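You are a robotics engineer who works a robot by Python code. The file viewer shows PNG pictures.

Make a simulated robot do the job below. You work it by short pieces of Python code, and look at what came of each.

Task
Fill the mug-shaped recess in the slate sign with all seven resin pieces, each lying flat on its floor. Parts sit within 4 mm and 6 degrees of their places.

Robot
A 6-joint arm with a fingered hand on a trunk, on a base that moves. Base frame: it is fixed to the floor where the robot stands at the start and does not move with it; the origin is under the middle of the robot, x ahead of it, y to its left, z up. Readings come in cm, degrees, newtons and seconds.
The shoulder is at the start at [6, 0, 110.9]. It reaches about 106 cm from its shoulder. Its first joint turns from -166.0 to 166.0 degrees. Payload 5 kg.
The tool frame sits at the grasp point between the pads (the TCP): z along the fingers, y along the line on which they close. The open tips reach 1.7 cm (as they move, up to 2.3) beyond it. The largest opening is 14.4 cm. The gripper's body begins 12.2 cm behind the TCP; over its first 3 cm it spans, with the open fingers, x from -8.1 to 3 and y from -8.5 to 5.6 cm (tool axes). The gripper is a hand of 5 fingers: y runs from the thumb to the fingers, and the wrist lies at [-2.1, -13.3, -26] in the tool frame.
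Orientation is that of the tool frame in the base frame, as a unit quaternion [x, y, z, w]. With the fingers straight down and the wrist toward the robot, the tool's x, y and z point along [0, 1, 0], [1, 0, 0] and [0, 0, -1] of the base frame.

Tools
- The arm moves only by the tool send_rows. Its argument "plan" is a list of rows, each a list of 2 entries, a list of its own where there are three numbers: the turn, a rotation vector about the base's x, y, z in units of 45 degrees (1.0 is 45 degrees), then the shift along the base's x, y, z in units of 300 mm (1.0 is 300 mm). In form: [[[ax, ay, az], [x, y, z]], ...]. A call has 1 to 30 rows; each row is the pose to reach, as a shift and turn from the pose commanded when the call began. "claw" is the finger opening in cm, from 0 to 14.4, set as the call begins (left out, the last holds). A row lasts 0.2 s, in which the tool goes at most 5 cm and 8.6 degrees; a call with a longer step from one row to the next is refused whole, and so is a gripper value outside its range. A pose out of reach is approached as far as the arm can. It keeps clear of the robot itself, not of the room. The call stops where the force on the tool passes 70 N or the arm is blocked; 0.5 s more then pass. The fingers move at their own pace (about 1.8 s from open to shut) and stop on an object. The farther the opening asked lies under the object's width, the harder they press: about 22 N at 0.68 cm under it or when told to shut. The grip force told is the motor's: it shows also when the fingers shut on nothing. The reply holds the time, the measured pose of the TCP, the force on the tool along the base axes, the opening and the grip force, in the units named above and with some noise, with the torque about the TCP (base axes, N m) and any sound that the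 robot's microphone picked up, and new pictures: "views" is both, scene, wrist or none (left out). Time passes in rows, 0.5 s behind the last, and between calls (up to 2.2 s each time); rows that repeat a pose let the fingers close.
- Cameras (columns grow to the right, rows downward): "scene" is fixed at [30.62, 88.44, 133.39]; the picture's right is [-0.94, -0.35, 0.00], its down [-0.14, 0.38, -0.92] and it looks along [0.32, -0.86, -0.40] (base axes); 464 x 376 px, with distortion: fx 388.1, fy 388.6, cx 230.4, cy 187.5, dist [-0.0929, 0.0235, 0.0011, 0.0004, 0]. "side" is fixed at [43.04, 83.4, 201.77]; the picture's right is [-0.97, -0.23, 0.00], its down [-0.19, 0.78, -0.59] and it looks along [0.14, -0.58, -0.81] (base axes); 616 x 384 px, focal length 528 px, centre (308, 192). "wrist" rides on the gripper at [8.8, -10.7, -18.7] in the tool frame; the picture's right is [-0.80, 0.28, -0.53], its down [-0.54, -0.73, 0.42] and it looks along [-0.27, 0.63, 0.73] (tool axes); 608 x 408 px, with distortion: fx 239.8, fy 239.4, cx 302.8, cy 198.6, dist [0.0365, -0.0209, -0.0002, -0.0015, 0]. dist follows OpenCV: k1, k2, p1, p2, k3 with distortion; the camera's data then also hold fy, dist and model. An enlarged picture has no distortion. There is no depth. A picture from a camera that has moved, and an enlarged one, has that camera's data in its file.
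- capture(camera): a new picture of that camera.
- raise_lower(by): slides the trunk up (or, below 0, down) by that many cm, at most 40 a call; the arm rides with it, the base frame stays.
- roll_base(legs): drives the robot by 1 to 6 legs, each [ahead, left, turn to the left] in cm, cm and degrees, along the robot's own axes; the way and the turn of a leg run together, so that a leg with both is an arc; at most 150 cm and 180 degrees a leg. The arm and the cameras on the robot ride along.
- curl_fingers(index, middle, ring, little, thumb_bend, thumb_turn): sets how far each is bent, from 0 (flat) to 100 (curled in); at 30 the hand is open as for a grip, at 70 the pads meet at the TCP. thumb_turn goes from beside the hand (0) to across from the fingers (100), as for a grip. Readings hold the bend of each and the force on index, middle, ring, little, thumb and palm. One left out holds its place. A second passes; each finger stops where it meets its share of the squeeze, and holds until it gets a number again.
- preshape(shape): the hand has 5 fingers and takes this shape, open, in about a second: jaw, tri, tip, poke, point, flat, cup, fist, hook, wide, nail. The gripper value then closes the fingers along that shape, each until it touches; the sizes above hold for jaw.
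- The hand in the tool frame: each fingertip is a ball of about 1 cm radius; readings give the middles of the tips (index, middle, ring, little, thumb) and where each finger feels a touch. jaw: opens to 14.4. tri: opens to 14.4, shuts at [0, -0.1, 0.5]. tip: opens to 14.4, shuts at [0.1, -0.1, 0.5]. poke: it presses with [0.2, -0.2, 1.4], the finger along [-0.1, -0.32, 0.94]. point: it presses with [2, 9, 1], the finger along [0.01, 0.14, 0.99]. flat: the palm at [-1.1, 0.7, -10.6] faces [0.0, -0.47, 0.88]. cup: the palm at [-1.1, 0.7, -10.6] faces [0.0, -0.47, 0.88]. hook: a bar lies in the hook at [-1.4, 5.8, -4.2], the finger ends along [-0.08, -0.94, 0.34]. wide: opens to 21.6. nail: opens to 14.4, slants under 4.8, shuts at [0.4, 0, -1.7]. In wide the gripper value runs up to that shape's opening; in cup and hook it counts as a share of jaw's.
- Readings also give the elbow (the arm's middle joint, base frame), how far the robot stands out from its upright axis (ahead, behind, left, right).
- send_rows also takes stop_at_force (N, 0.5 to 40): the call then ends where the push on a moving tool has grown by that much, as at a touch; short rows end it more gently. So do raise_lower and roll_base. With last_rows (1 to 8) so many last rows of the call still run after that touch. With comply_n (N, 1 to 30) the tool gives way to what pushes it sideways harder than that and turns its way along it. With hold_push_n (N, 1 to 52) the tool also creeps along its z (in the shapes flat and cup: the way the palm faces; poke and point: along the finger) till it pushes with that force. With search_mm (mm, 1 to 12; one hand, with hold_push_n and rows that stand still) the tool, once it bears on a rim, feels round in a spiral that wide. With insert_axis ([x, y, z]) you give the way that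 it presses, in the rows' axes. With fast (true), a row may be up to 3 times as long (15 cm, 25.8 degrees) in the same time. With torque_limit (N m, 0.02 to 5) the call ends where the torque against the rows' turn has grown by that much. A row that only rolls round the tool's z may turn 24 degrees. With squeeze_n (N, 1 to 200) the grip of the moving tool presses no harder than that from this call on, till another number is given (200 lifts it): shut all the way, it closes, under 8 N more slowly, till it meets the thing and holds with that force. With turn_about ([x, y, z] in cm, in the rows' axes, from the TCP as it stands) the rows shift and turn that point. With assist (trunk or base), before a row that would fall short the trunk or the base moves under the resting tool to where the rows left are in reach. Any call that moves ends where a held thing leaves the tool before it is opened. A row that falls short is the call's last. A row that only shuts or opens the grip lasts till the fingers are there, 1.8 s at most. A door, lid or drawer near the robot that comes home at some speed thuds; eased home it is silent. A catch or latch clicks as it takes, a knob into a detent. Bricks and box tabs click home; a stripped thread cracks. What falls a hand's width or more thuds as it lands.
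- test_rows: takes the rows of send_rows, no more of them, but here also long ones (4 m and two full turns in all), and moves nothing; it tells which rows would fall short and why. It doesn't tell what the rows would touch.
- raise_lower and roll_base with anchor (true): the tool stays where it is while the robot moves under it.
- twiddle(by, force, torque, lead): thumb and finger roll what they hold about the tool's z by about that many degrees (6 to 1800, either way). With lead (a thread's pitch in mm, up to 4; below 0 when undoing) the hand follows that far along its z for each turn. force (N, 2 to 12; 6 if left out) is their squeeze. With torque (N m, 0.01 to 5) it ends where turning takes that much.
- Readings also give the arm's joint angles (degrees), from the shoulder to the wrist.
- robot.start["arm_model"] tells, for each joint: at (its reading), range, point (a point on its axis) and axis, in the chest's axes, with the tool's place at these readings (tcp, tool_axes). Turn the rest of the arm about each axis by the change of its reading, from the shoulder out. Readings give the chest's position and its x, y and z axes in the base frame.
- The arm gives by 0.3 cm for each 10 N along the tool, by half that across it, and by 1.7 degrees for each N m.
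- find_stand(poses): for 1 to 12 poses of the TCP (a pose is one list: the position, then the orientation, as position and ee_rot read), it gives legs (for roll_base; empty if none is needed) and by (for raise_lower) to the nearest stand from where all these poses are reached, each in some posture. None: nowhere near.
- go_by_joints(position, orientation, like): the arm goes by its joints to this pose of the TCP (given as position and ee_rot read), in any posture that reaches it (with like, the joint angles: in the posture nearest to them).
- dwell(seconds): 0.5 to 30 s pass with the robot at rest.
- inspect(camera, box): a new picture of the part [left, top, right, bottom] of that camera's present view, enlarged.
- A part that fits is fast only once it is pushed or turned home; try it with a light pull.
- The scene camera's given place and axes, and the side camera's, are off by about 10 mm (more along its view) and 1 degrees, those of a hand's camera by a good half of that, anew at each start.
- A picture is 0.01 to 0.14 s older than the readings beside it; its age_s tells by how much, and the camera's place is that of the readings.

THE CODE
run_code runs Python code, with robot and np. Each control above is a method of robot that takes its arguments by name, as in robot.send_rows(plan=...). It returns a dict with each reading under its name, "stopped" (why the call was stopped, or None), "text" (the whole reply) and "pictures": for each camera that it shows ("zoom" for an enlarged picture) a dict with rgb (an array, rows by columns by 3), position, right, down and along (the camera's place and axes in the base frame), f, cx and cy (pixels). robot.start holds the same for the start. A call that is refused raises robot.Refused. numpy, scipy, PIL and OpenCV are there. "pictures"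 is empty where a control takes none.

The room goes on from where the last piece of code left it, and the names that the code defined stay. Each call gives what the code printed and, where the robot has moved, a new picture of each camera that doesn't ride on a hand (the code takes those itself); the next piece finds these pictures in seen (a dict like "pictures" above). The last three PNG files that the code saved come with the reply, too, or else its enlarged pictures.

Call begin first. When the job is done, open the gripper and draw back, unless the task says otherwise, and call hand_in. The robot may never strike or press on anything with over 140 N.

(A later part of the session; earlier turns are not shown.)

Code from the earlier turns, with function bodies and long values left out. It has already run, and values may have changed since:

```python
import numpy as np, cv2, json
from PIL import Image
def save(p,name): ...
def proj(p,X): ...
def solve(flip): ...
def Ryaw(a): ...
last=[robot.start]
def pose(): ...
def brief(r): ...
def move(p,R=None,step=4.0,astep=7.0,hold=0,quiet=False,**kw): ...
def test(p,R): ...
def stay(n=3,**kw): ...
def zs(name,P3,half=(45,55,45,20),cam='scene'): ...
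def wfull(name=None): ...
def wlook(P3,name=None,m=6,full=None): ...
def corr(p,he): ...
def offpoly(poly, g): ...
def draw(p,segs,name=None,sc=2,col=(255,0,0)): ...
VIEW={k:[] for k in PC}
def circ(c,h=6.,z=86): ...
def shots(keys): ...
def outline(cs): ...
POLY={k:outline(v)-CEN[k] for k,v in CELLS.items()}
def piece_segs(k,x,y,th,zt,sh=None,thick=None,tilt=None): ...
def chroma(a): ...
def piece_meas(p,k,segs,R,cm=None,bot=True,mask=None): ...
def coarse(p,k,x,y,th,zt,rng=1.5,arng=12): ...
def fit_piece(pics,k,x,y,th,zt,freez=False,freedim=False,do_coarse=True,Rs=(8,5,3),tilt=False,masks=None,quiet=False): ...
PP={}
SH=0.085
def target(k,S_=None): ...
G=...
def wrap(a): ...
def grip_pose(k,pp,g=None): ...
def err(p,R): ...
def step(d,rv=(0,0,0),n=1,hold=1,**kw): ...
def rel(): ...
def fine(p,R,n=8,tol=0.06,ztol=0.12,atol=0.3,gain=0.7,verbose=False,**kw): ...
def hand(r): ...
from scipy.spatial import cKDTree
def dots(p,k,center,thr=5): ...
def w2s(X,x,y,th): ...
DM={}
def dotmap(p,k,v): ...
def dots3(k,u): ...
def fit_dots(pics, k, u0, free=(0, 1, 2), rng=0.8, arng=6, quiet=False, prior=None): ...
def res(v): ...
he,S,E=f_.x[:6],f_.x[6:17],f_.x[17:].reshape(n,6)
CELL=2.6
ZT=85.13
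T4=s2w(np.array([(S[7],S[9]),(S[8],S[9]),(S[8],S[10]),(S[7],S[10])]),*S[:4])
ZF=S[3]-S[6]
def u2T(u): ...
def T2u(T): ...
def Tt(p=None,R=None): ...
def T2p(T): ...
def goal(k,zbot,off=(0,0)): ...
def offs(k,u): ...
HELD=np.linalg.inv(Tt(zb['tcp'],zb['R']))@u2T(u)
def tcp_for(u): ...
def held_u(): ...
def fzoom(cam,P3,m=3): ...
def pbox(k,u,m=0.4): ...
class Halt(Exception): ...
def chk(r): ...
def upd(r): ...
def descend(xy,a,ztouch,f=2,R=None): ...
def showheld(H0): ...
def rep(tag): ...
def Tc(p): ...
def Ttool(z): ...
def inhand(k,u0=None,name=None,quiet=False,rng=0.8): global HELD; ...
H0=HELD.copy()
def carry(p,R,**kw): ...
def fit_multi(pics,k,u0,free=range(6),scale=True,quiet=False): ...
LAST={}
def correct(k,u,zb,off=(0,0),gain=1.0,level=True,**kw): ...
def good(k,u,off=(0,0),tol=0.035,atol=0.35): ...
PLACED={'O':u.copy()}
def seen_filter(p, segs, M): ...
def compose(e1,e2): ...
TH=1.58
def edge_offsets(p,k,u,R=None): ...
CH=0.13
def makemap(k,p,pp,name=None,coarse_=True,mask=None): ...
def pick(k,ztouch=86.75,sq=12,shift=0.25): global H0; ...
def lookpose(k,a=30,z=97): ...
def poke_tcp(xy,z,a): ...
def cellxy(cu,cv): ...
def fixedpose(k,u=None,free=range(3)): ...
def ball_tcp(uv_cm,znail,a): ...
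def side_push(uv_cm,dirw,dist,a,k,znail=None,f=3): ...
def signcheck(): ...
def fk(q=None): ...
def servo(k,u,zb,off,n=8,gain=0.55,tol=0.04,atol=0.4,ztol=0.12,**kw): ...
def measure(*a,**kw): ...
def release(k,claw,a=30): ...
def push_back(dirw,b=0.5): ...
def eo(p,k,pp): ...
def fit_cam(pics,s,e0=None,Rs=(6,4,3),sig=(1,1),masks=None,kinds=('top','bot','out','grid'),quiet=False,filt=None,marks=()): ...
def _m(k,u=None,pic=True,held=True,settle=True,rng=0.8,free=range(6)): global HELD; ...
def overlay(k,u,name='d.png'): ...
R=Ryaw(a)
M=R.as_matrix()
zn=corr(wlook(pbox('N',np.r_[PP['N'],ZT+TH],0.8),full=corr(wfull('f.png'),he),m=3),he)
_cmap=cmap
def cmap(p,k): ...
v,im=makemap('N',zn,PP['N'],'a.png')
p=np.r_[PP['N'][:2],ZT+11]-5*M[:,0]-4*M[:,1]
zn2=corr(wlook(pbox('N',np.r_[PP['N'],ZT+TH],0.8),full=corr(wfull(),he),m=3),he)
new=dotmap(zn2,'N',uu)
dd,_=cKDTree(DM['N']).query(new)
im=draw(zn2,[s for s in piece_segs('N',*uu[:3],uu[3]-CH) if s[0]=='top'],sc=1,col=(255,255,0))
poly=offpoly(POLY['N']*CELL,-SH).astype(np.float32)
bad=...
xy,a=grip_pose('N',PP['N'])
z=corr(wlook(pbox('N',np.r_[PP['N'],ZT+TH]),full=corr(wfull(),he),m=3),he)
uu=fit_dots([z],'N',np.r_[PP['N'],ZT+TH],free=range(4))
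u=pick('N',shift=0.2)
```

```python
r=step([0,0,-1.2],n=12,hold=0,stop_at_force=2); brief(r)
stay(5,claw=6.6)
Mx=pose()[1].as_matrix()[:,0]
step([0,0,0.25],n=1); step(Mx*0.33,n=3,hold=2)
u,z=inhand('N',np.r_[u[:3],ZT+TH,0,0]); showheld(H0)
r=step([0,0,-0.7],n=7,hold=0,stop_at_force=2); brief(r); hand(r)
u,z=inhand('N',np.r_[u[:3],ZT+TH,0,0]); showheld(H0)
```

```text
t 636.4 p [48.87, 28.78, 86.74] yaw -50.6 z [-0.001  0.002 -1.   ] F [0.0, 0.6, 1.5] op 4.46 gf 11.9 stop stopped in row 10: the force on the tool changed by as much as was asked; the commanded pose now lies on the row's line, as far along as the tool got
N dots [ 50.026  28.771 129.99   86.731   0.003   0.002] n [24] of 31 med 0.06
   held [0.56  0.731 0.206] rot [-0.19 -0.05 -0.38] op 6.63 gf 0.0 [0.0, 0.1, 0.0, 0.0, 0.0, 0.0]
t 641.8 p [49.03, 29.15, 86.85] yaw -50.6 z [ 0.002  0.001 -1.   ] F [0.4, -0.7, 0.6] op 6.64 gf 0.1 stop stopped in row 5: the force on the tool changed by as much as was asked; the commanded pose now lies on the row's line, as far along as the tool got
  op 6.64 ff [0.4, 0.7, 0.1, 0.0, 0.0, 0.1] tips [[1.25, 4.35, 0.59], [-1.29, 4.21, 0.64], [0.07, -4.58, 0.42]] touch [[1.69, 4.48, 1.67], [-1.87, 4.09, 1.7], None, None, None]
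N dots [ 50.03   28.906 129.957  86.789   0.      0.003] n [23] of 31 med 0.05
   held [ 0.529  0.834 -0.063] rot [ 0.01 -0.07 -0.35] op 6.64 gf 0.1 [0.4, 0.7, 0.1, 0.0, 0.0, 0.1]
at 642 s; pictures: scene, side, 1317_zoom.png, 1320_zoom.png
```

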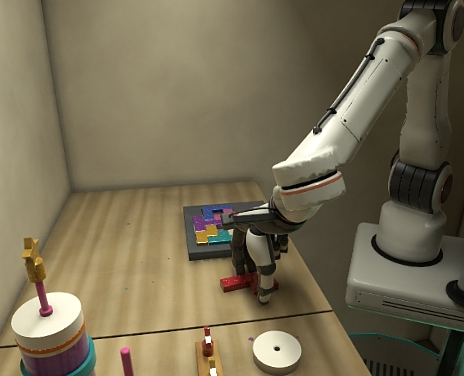

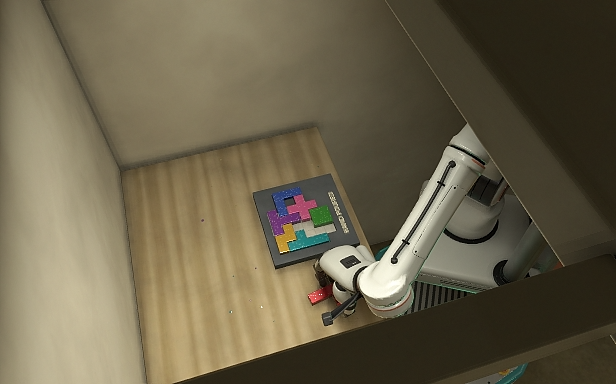

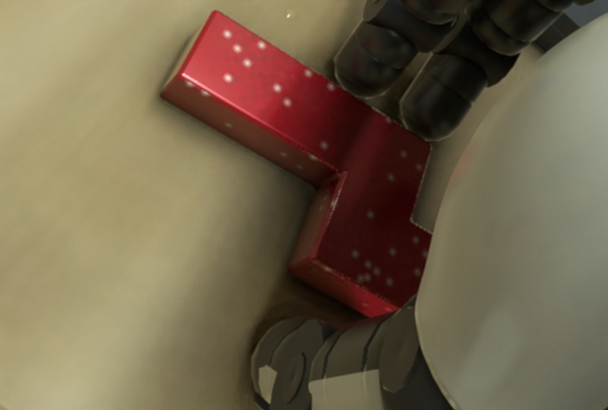

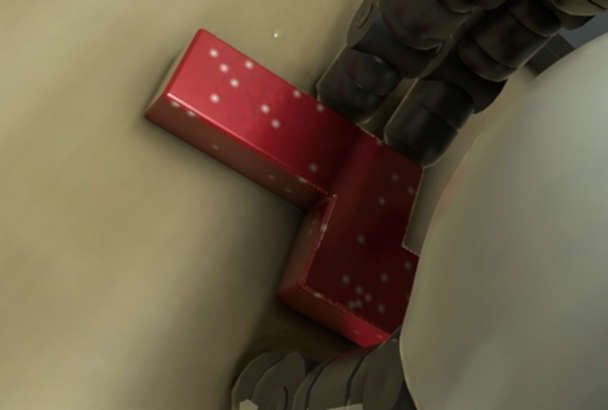

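```python
My=pose()[1].as_matrix()[:,1]
def regrip(u,dx,dy):
    step([0,0,0.3],n=1); Mm=pose()[1].as_matrix(); step(Mm[:,0]*dx+Mm[:,1]*dy,n=4,hold=2)
    r=step([0,0,-0.8],n=8,hold=0,stop_at_force=2.5); brief(r); hand(r)
    u,z=inhand('N',np.r_[u[:3],ZT+TH,0,0],quiet=True); showheld(H0)
    r=stay(8,claw=0,squeeze_n=12); hand(r)
    u,z=inhand('N',np.r_[u[:3],ZT+TH,0,0],quiet=True); showheld(H0); return u
u=regrip(u,0.03,0.75)
step([0,0,0.3],n=2); u,z=inhand('N',quiet=True); showheld(H0); print(u.round(2)); hand(last[0])
zs('c.png',[*u[:2],ZT+2],half=(35,35,35,22),cam='side')
r=stay(5,claw=5.9); hand(r)
u,z=inhand('N',np.r_[u[:3],ZT+TH,0,0],quiet=True,name='a.png'); showheld(H0); print(u.round(2))
```

```text
t 645.5 p [49.58, 28.41, 86.76] yaw -50.6 z [-0.001  0.002 -1.   ] F [-0.5, 0.2, 0.1] op 6.54 gf 0.0 stop stopped in row 6: the force on the tool changed by as much as was asked; the commanded pose now lies on the row's line, as far along as the tool got
  op 6.54 ff [0.0, 0.0, 0.1, 0.0, 0.0, 0.0] tips [[1.25, 4.35, 0.59], [-1.29, 4.21, 0.64], [0.03, -4.44, 0.37]] touch None
   held [ 0.519 -0.038 -0.042] rot [-0.16 -0.16 -0.31] op 6.54 gf 0.0 [0.0, 0.0, 0.1, 0.0, 0.0, 0.0]
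  op 4.67 ff [5.5, 5.8, 0.0, 0.0, 11.3, 0.1] tips [[1.17, 3.09, 0.52], [-1.19, 3.17, 0.55], [0.04, -3.41, 0.39]] touch [[1.19, 2.37, 0.51], [-1.23, 2.47, 0.51], None, None, [0.15, -2.76, 0.38]]
   held [ 0.537  0.091 -0.093] rot [ 0.01  0.12 -0.01] op 4.67 gf 11.7 [5.5, 5.8, 0.0, 0.0, 11.3, 0.1]
   held [ 0.537  0.091 -0.094] rot [-0.19  0.03 -0.01] op 4.67 gf 12.3 [5.5, 5.8, 0.0, 0.1, 11.4, 0.0]
[ 49.96  28.84 129.6   87.18   0.     0.  ]
  op 4.67 ff [5.5, 5.8, 0.0, 0.1, 11.4, 0.0] tips [[1.17, 3.09, 0.52], [-1.19, 3.17, 0.55], [0.04, -3.41, 0.39]] touch [[1.21, 2.37, 0.48], [-1.23, 2.5, 0.47], None, None, [0.07, -2.64, 0.3]]
  op 5.81 ff [0.0, 0.0, 0.0, 0.1, 0.1, 0.0] tips [[1.16, 3.84, 0.59], [-1.26, 3.87, 0.57], [0.0, -4.14, 0.39]] touch None
   held [0.527 0.097 0.237] rot [-0.12 -0.12 -0.33] op 5.81 gf 0.0 [0.0, 0.0, 0.0, 0.1, 0.1, 0.0]
[ 49.96  28.84 129.93  86.86   0.     0.  ]
at 651 s; pictures: scene, side, c.png, a.png
```

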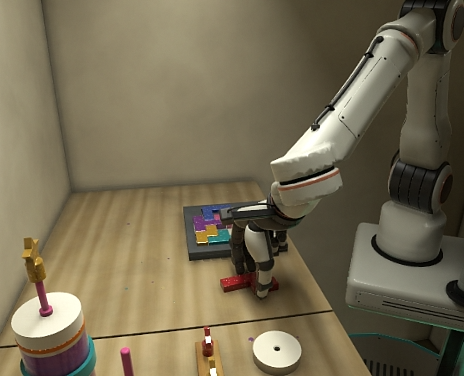

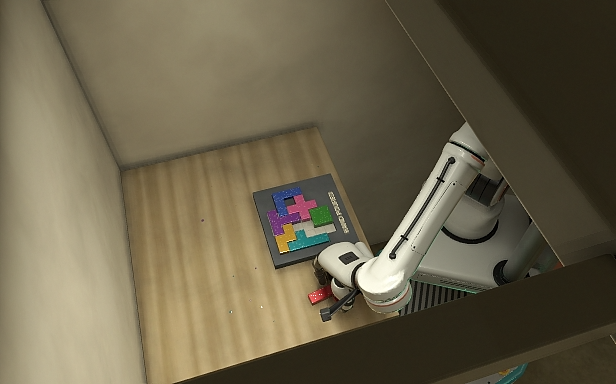

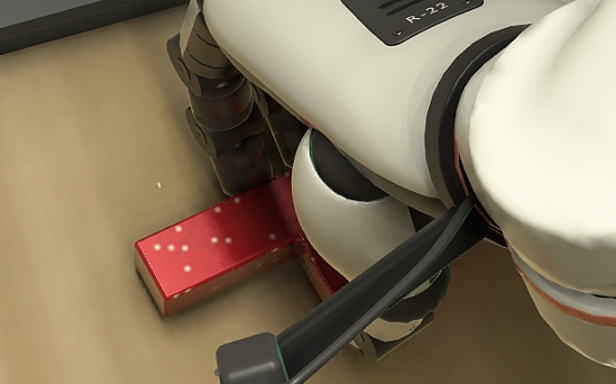

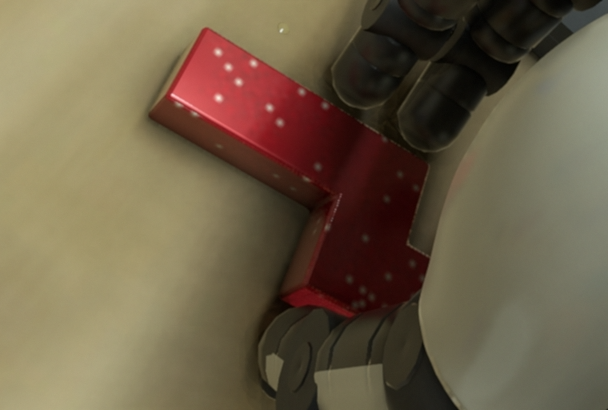

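```python
r=step([0,0,-0.7],n=7,hold=0,stop_at_force=2.5); brief(r)
r=stay(8,claw=0,squeeze_n=12); hand(r)
u,z=inhand('N',np.r_[u[:3],ZT+TH,0,0],quiet=True); H0=HELD.copy(); showheld(H0)
step([0,0,0.8],n=3); u,z=inhand('N',quiet=True); showheld(H0)
step([0,0,3.3],n=5)
off=(0.05,-0.04)
p,R=tcp_for(goal('N',ZF+TH+1.2,off))
carry([68,27,p[2]],Ryaw(-15)); hand(last[0])
carry([68,25,p[2]],Ryaw(60)); inhand('N',quiet=True); showheld(H0)
p,R=tcp_for(goal('N',ZF+TH+1.2,off)); carry(p,R,hold=2); hand(last[0]); print(last[0]['joint angles'])
u=measure('N'); print(LAST['log'])
overlay('N',u)
```

```text
t 652.2 p [49.5, 28.52, 86.78] yaw -50.6 z [-0.001  0.002 -1.   ] F [-0.1, 0.3, -0.2] op 5.91 gf 0.1 stop stopped in row 5: the force on the tool changed by as much as was asked; the commanded pose now lies on the row's line, as far along as the tool got
  op 4.61 ff [7.1, 5.2, 0.0, 0.0, 10.9, 0.0] tips [[1.16, 3.32, 0.55], [-1.33, 3.35, 0.65], [0.0, -3.49, 0.36]] touch [[1.23, 2.6, 0.83], [-1.38, 2.5, 0.53], None, None, [-0.03, -2.64, 0.38]]
   held [ 0.543  0.152 -0.081] rot [0. 0. 0.] op 4.61 gf 11.4 [7.1, 5.2, 0.0, 0.0, 10.9, 0.0]
   held [ 0.543  0.159 -0.064] rot [ 0.06 -0.6   0.01] op 4.61 gf 12.2 [5.5, 5.0, 0.1, 0.0, 10.9, 0.0]
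t 660.9 p [67.98, 27.27, 90.94] yaw -15.4 z [ 0.005 -0.004 -1.   ] F [0.7, 1.2, -0.6] op 4.44 gf 12.3 stop None
  op 4.44 ff [6.1, 4.8, 0.0, 0.0, 11.1, 0.0] tips [[1.27, 3.21, 0.67], [-1.31, 3.36, 0.42], [0.03, -3.5, 0.46]] touch [[1.16, 2.33, 0.61], [-1.25, 2.49, 0.57], None, None, [-0.02, -2.6, 0.39]]
t 667.1 p [67.98, 24.91, 90.88] yaw 60.3 z [ 0.  0. -1.] F [-0.3, 0.3, -1.4] op 4.38 gf 12.3 stop None
   held [ 0.555  0.122 -0.018] rot [-0.58 -1.28  0.33] op 4.38 gf 12.3 [5.8, 4.7, 0.1, 0.0, 10.7, 0.1]
t 671.8 p [59.12, 12.82, 90.93] yaw 120.3 z [-0.022 -0.012 -1.   ] F [0.1, 1.1, -0.7] op 4.42 gf 12.6 stop None
  op 4.42 ff [6.1, 5.4, 0.0, 0.0, 11.5, 0.1] tips [[1.25, 3.16, 0.55], [-1.23, 3.3, 0.47], [0.02, -3.46, 0.34]] touch [[1.08, 2.44, 0.61], [-1.32, 2.57, 0.5], None, None, [-0.04, -2.52, 0.46]]
[-7.8, 11.3, 0.0, 107.2, 4.6, 96.6, -152.7]
  ALL   du 1.2 dv -0.9 mm, dth 0.34, bottom over floor 27.4 mm, slopes -0.7 -0.7 deg | n [18, 9, 9] scale 1.0020  
  multi n [18, 9, 9] scale 1.0020 bias [[0.23, 0.36], [0.79, -0.23], [0.26, 0.19]]
  wrist du 1.8 dv -0.4 mm, dth 0.41, bottom over floor 28.5 mm, slopes -0.9 -1.3 deg e [-0.17 -0.9   0.18  0.32 -0.18 -0.06] [(0, 'O', 23, [0.17, 0.41]), (0, 'T', 31, [-0.09, -0.05]), (0, 'X', 27, [-0.08, -0.25]), (1, 'O', 20, [0.48, 1.19])]
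  ALL   du 1.2 dv -0.9 mm, dth 0.34, bottom over floor 27.4 mm, slopes -0.7 -0.7 deg
at 672 s; pictures: scene, side, m.png, d.png
```

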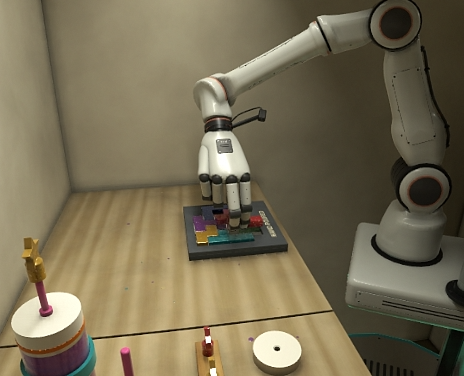

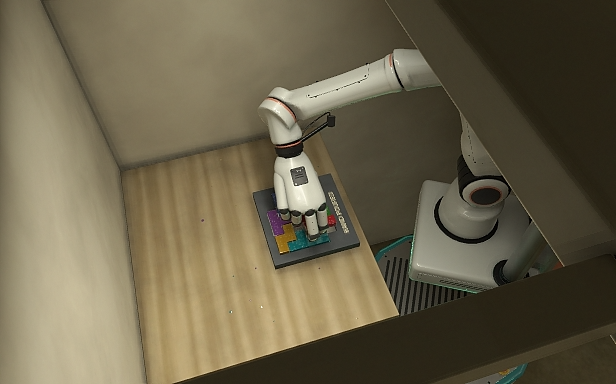

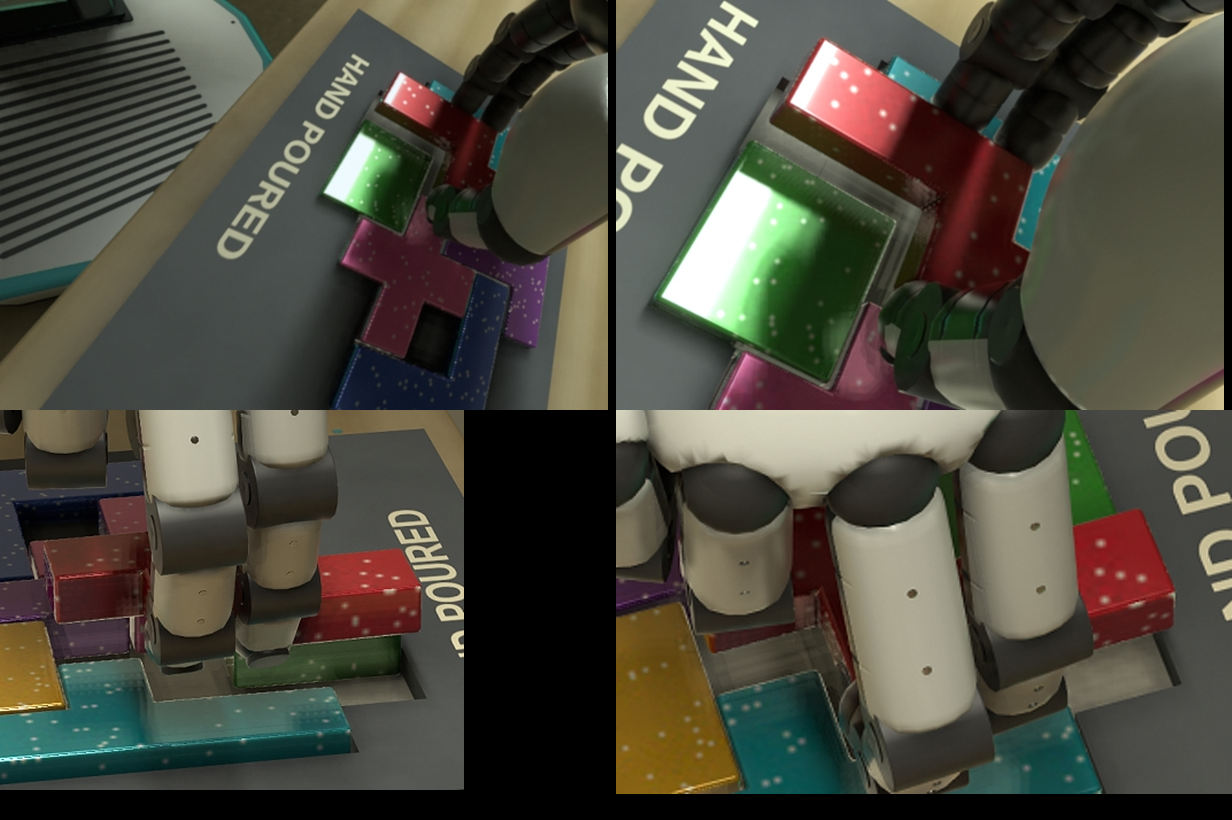

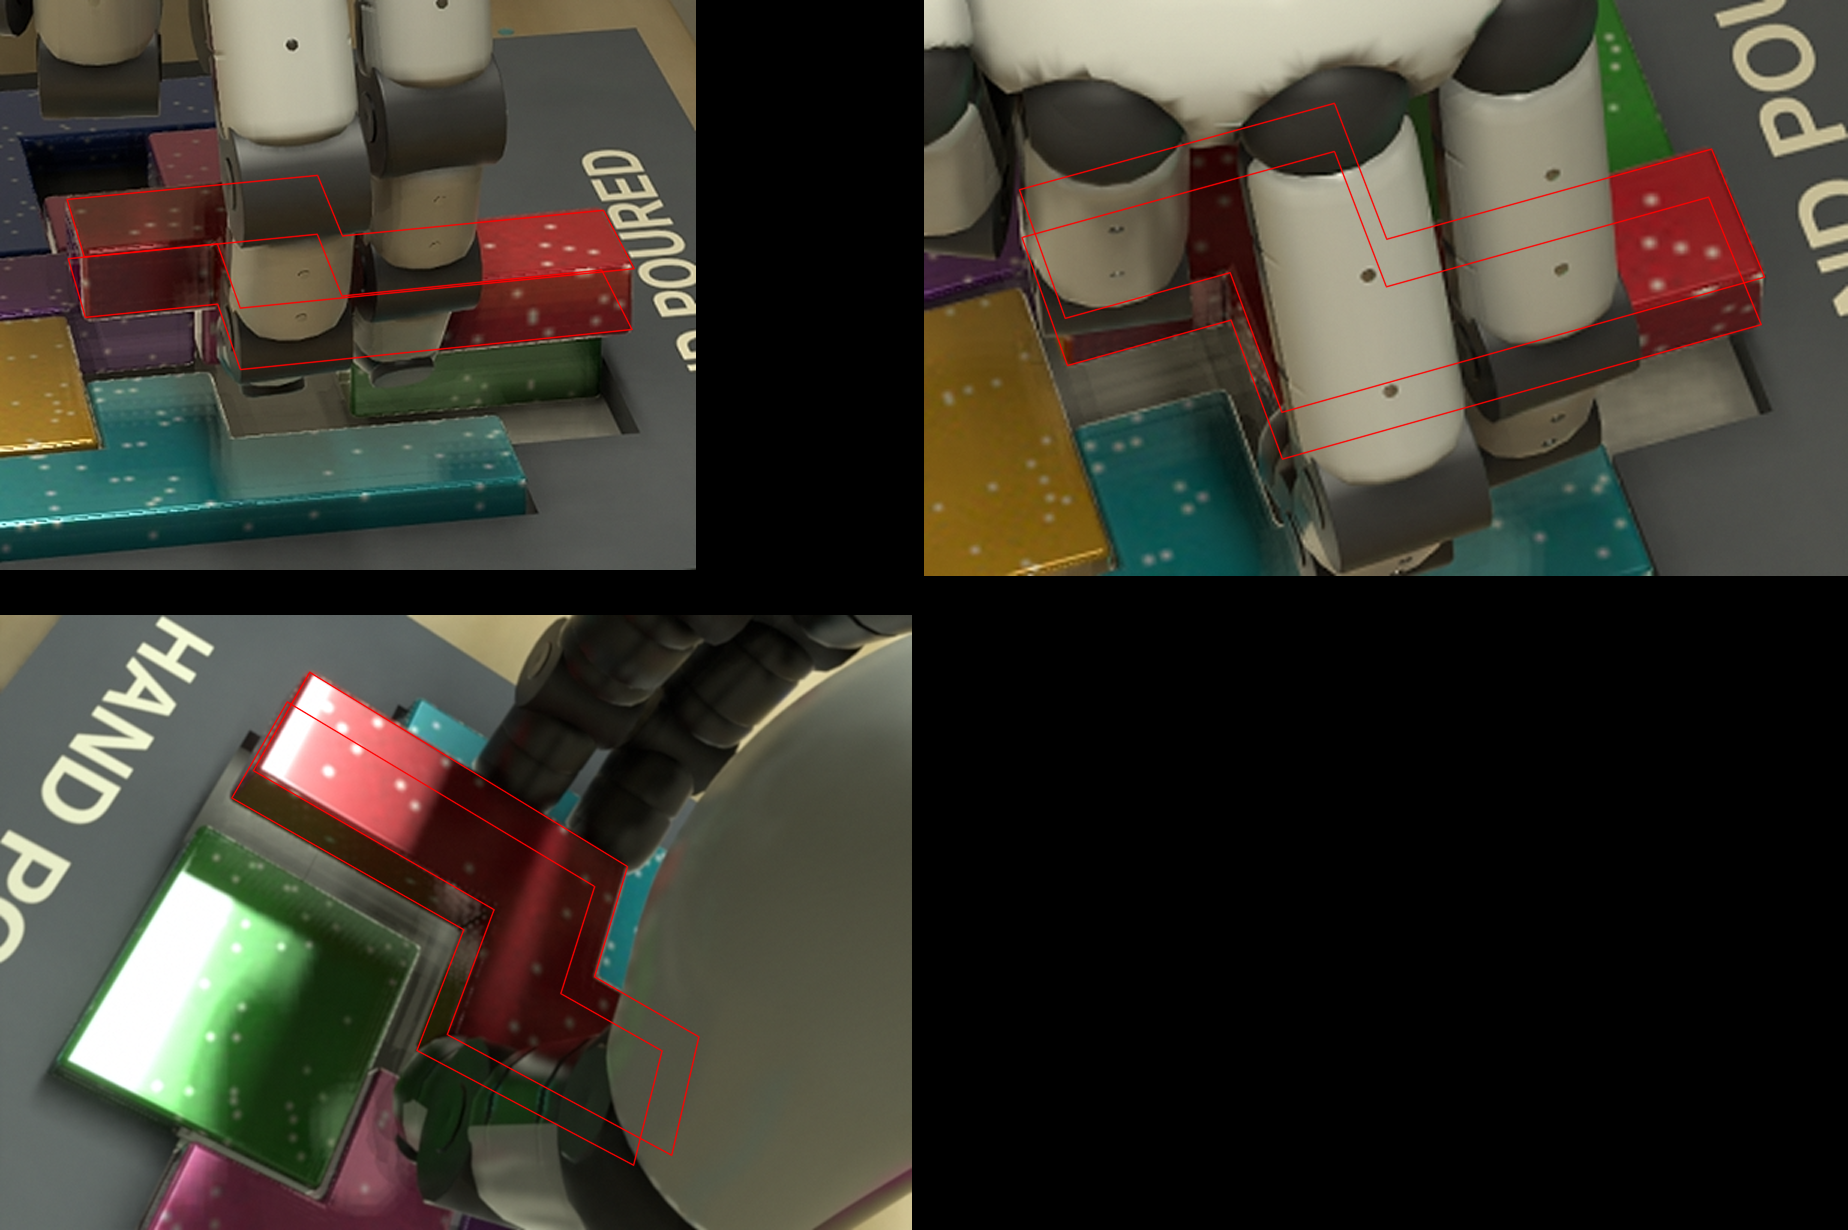

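```python
off=(0.055,-0.035)
u=servo('N',u,1.9,off,n=2,gain=0.7)
u=servo('N',u,1.70,off,ztol=0.06,tol=0.03,atol=0.3,n=12); hand(last[0]); print(LAST['log'])
uf=fit_multi([LAST['sc'],LAST['sd']],'N',u,free=range(4),scale=False); print('fixed',offs('N',uf))
```

```text
move [-0.5  0.2 -5.8] [ 0.5  -0.48 -0.23] F [-0.4, 0.0, -0.6] ff [6.1, 5.3, 0.0, 0.0, 11.4, 0.0] 
  ALL   du 0.7 dv 0.4 mm, dth 0.38, bottom over floor 20.5 mm, slopes -0.3 -0.6 deg | n [18, 8, 6] scale 1.0052  
move [ 0.4  0.3 -1. ] [ 0.43 -0.22 -0.26] F [-0.4, 0.3, -0.8] ff [6.1, 5.3, 0.1, 0.1, 11.5, 0.1] 
  ALL   du 1.1 dv -0.9 mm, dth 0.33, bottom over floor 19.7 mm, slopes -0.0 0.3 deg | n [18, 14, 9] scale 1.0017  
move [-0.4  0.1 -1.5] [-0.15 -0.01 -0.18] F [-0.3, -0.6, -0.5] ff [6.1, 5.4, 0.0, 0.0, 11.3, 0.0] 
  ALL   du 0.6 dv -1.0 mm, dth 0.05, bottom over floor 19.0 mm, slopes -0.4 -0.1 deg | n [19, 14, 8] scale 1.0032  
move [-0.3 -0.2 -1.1] [ 0.08 -0.2  -0.03] F [-0.5, -0.2, -0.4] ff [5.5, 5.9, 0.0, 0.0, 11.4, 0.0] 
  ALL   du 0.3 dv -1.3 mm, dth 0.73, bottom over floor 18.5 mm, slopes -0.3 -0.8 deg | n [19, 10, 8] scale 1.0037  
move [-0.4 -0.4 -0.8] [ 0.42 -0.14 -0.4 ] F [0.4, 0.4, 0.3] ff [5.5, 5.9, 0.0, 0.0, 11.4, 0.0] 
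  ALL   du -0.1 dv 0.2 mm, dth -0.29, bottom over floor 17.4 mm, slopes -0.4 0.2 deg | n [19, 14, 9] scale 1.0031  
move [ 0.4 -0.1 -0.2] [-0.12 -0.23  0.16] F [0.0, -0.4, -0.2] ff [5.5, 5.4, 0.0, 0.0, 11.7, 0.0] 
  ALL   du 0.5 dv 0.4 mm, dth -0.30, bottom over floor 16.6 mm, slopes -0.4 0.2 deg | n [19, 14, 9] scale 1.0033  
move [0.4 0.2 0.3] [-0.11 -0.24  0.17] F [1.0, -0.4, -0.7] ff [5.5, 5.5, 0.1, 0.0, 11.0, 0.0] 
  ALL   du 0.8 dv -0.4 mm, dth -0.02, bottom over floor 16.7 mm, slopes -0.1 0.0 deg | n [19, 14, 8] scale 1.0037  
  op 4.54 ff [5.6, 5.4, 0.0, 0.1, 11.0, 0.1] tips [[1.19, 3.24, 0.51], [-1.23, 3.3, 0.47], [-0.01, -3.46, 0.45]] touch [[1.25, 2.41, 0.54], [-1.16, 2.54, 0.58], None, None, [0.0, -2.6, 0.35]]
  multi n [19, 14, 8] scale 1.0037 bias [[0.18, 0.06], [0.66, 0.14], [-0.39, -0.13]]
  wrist du 1.1 dv -0.2 mm, dth 0.02, bottom over floor 17.1 mm, slopes -0.2 -0.1 deg e [-0.06 -0.24  0.09  0.04 -0.06 -0.03] [(0, 'O', 23, [-0.03, 0.09]), (0, 'T', 27, [0.01, 0.0]), (0, 'X', 26, [0.05, -0.06]), (1, 'O', 22, [0.09, 0.36])]
  ALL   du 0.8 dv -0.4 mm, dth -0.02, bottom over floor 16.7 mm, slopes -0.1 0.0 deg

  multi n [14, 8] scale 1.0000 bias [[0.42, -0.06], [-1.24, 0.08]]
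fixed du 0.7 dv -0.5 mm, dth 0.00, bottom over floor 16.8 mm, slopes -0.1 0.0 deg
at 681 s; pictures: scene, side, m.png
```

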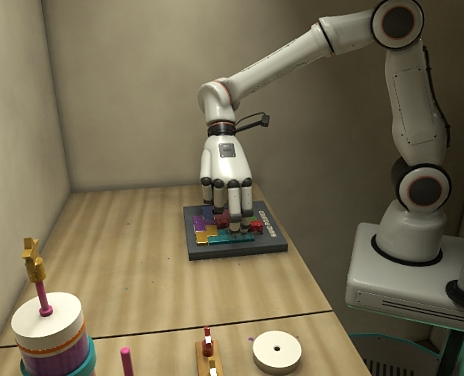

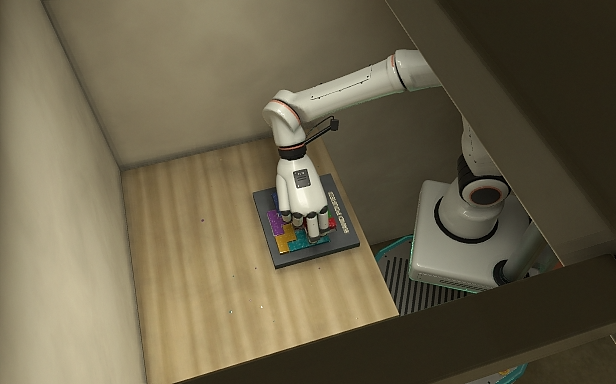

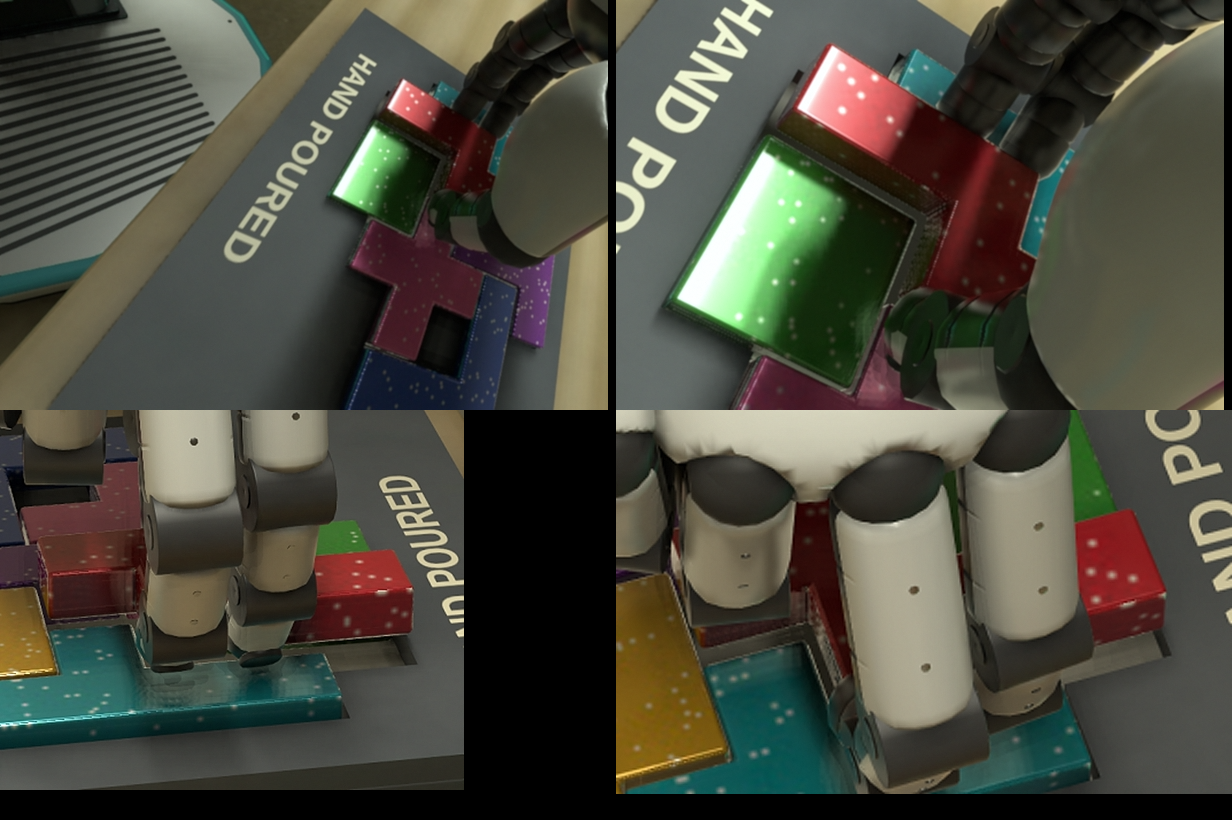

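```python
u=release('N',5.9,a=30)
```

```text
op 5.87 ff [0.0, 0.1, 0.0, 0.0, 0.0, 0.0] tips [[1.17, 3.98, 0.61], [-1.21, 3.88, 0.64], [-0.03, -4.09, 0.39]] touch None
t 689.0 p [63.56, 9.49, 97.06] yaw 29.7 z [-0.001  0.005 -1.   ] F [0.0, 0.5, -0.2] op 5.82 gf 0.1 stop None
  ALL   du 1.1 dv -0.8 mm, dth -0.86, bottom over floor 0.1 mm, slopes -0.1 -0.0 deg | n [26, 27, 28] scale 1.0034  
  multi n [26, 27, 28] scale 1.0034 bias [[0.05, 0.09], [-0.02, -0.1], [-0.03, 0.2]]
  wrist du 1.1 dv -0.7 mm, dth -0.86, bottom over floor 0.7 mm, slopes 0.1 0.2 deg e [ 0.08  0.02  0.12  0.07 -0.02 -0.01] [(0, 'O', 35, [-0.02, -0.06]), (0, 'T', 51, [0.02, 0.02]), (0, 'Z', 26, [-0.05, -0.02]), (0, 'Y', 32, [-0.04, -0.08]), (0, 'X', 25, [-0.02, -0.23]), (0, 'V', 22, [0.13, -0.01]), (1, 'O', 35, [0.08, 0.22]), (1, 'T', 26, [0.11, 0.39]), (1, 'Z', 9, [-0.14, 0.5]), (1, 'Y', 19, [-0.05, 0.27]), (1, 'X', 25, [-0.0, -0.2]), (1, 'V', 6, [0.15, 0.42])]
  ALL   du 1.1 dv -0.8 mm, dth -0.86, bottom over floor 0.1 mm, slopes -0.1 -0.0 deg
at 689 s; pictures: scene, side, m.png
```

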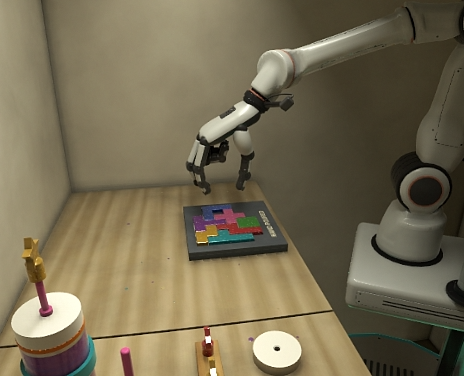

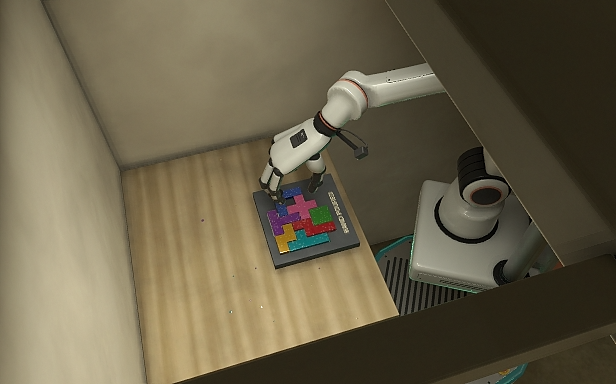

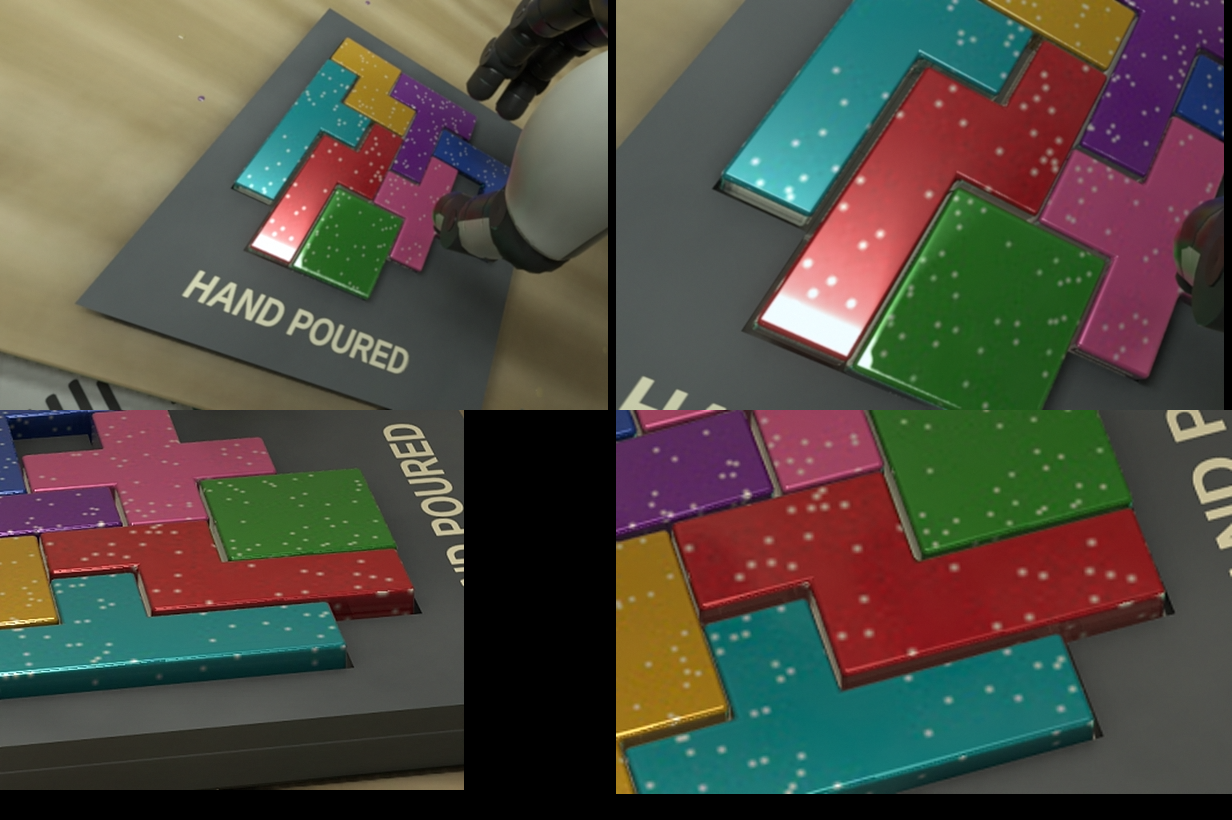

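```python
move([66,2,101],Ryaw(20),hold=2,claw=12)
for k in 'OTZYXVN':
    print(k,end='')
    try: uu=measure(k,np.r_[PLACED[k][:3],ZF+TH,0,0],held=False,pic=False)
    except Exception as ex: print('  fit failed',ex)
upd(robot.preshape(shape='jaw')); stay(4,claw=14.4)
move([62,0,115],Ryaw(10),hold=2); upd(robot.dwell(seconds=3)); brief(last[0])
signcheck()
for k in 'OTZYXVN': fixedpose(k,np.r_[PLACED[k][:3],ZF+TH,0,0],free=range(4))
save(fzoom('side',T4,m=6),'a.png'); save(fzoom('scene',T4,m=6),'b.png')
```

```text
t 690.6 p [66.41, 2.2, 100.66] yaw 20.2 z [-0.004  0.001 -1.   ] F [0.3, 0.4, -0.6] op 12.25 gf 0.0 stop None
O  ALL   du 0.6 dv 0.3 mm, dth -0.39, bottom over floor 0.0 mm, slopes -0.1 0.1 deg | n [26, 35, 36] scale 1.0055  
T  ALL   du 0.9 dv -0.0 mm, dth 1.00, bottom over floor 0.0 mm, slopes -0.0 -0.0 deg | n [53, 42, 49] scale 1.0003  
Z  ALL   du 0.6 dv -0.3 mm, dth -0.34, bottom over floor -0.0 mm, slopes 0.0 -0.0 deg | n [29, 26, 29] scale 1.0006  
Y  ALL   du -0.2 dv -1.1 mm, dth -0.04, bottom over floor 0.1 mm, slopes -0.1 0.0 deg | n [31, 28, 33] scale 0.9998  
X  ALL   du 0.9 dv 0.4 mm, dth 0.10, bottom over floor -0.0 mm, slopes 0.0 0.1 deg | n [36, 35, 36] scale 1.0005  
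V  ALL   du 0.7 dv 0.5 mm, dth -0.07, bottom over floor 0.1 mm, slopes -0.0 -0.0 deg | n [52, 21, 46] scale 0.9991  
N  ALL   du 1.2 dv -0.8 mm, dth -0.83, bottom over floor 0.0 mm, slopes -0.0 -0.0 deg | n [23, 26, 28] scale 1.0034  
t 697.5 p [61.93, -0.11, 115.12] yaw 9.7 z [ 0.  0. -1.] F [0.1, 0.6, 0.5] op 13.75 gf 0.1 stop None
t 700.5 p [61.91, -0.11, 115.11] yaw 9.7 z [ 0.  0. -1.] F [0.0, 1.1, 0.3] op 13.75 gf 0.1 stop None
sign shift by scene [-0.01 -1.11  0.02] n 103 med 0.09
sign shift by side [ 0.3  -1.12 -0.  ] n 63 med 0.08
  O du 0.8 dv 0.3 mm, dth -0.36, bottom over floor -0.1 mm, slopes 0.0 0.0 deg
  T du 0.9 dv -0.0 mm, dth 1.02, bottom over floor 0.1 mm, slopes 0.0 0.0 deg
  Z du 0.5 dv -0.3 mm, dth -0.35, bottom over floor 0.1 mm, slopes 0.0 0.0 deg
  Y du -0.3 dv -1.1 mm, dth -0.02, bottom over floor 0.1 mm, slopes 0.0 0.0 deg
  X du 1.1 dv 0.4 mm, dth 0.09, bottom over floor -0.2 mm, slopes 0.0 0.0 deg
  V du 0.9 dv 0.5 mm, dth -0.07, bottom over floor -0.1 mm, slopes 0.0 0.0 deg
  N du 1.3 dv -0.8 mm, dth -0.81, bottom over floor -0.1 mm, slopes 0.0 0.0 deg
at 705 s; pictures: scene, side, a.png, b.png
```

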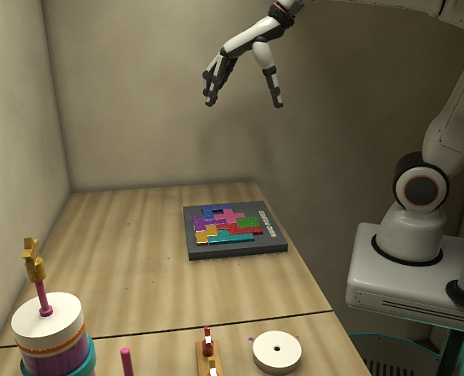

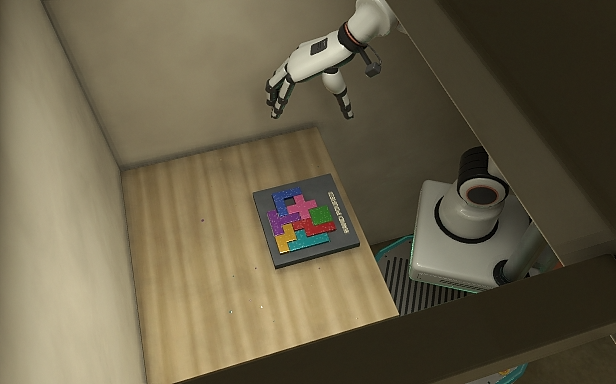

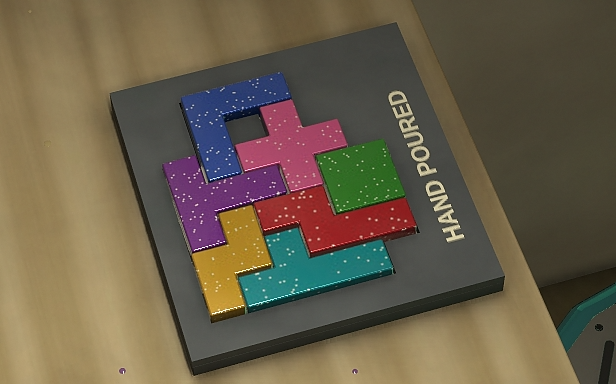

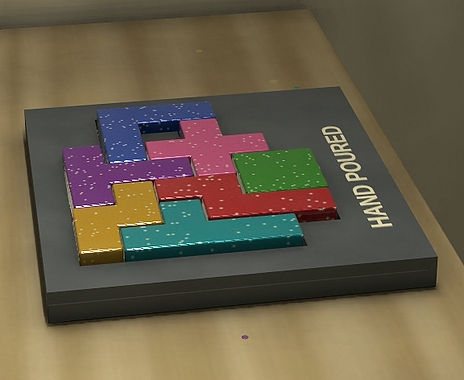

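Request:
hand_in()

```text
Handed in.
```

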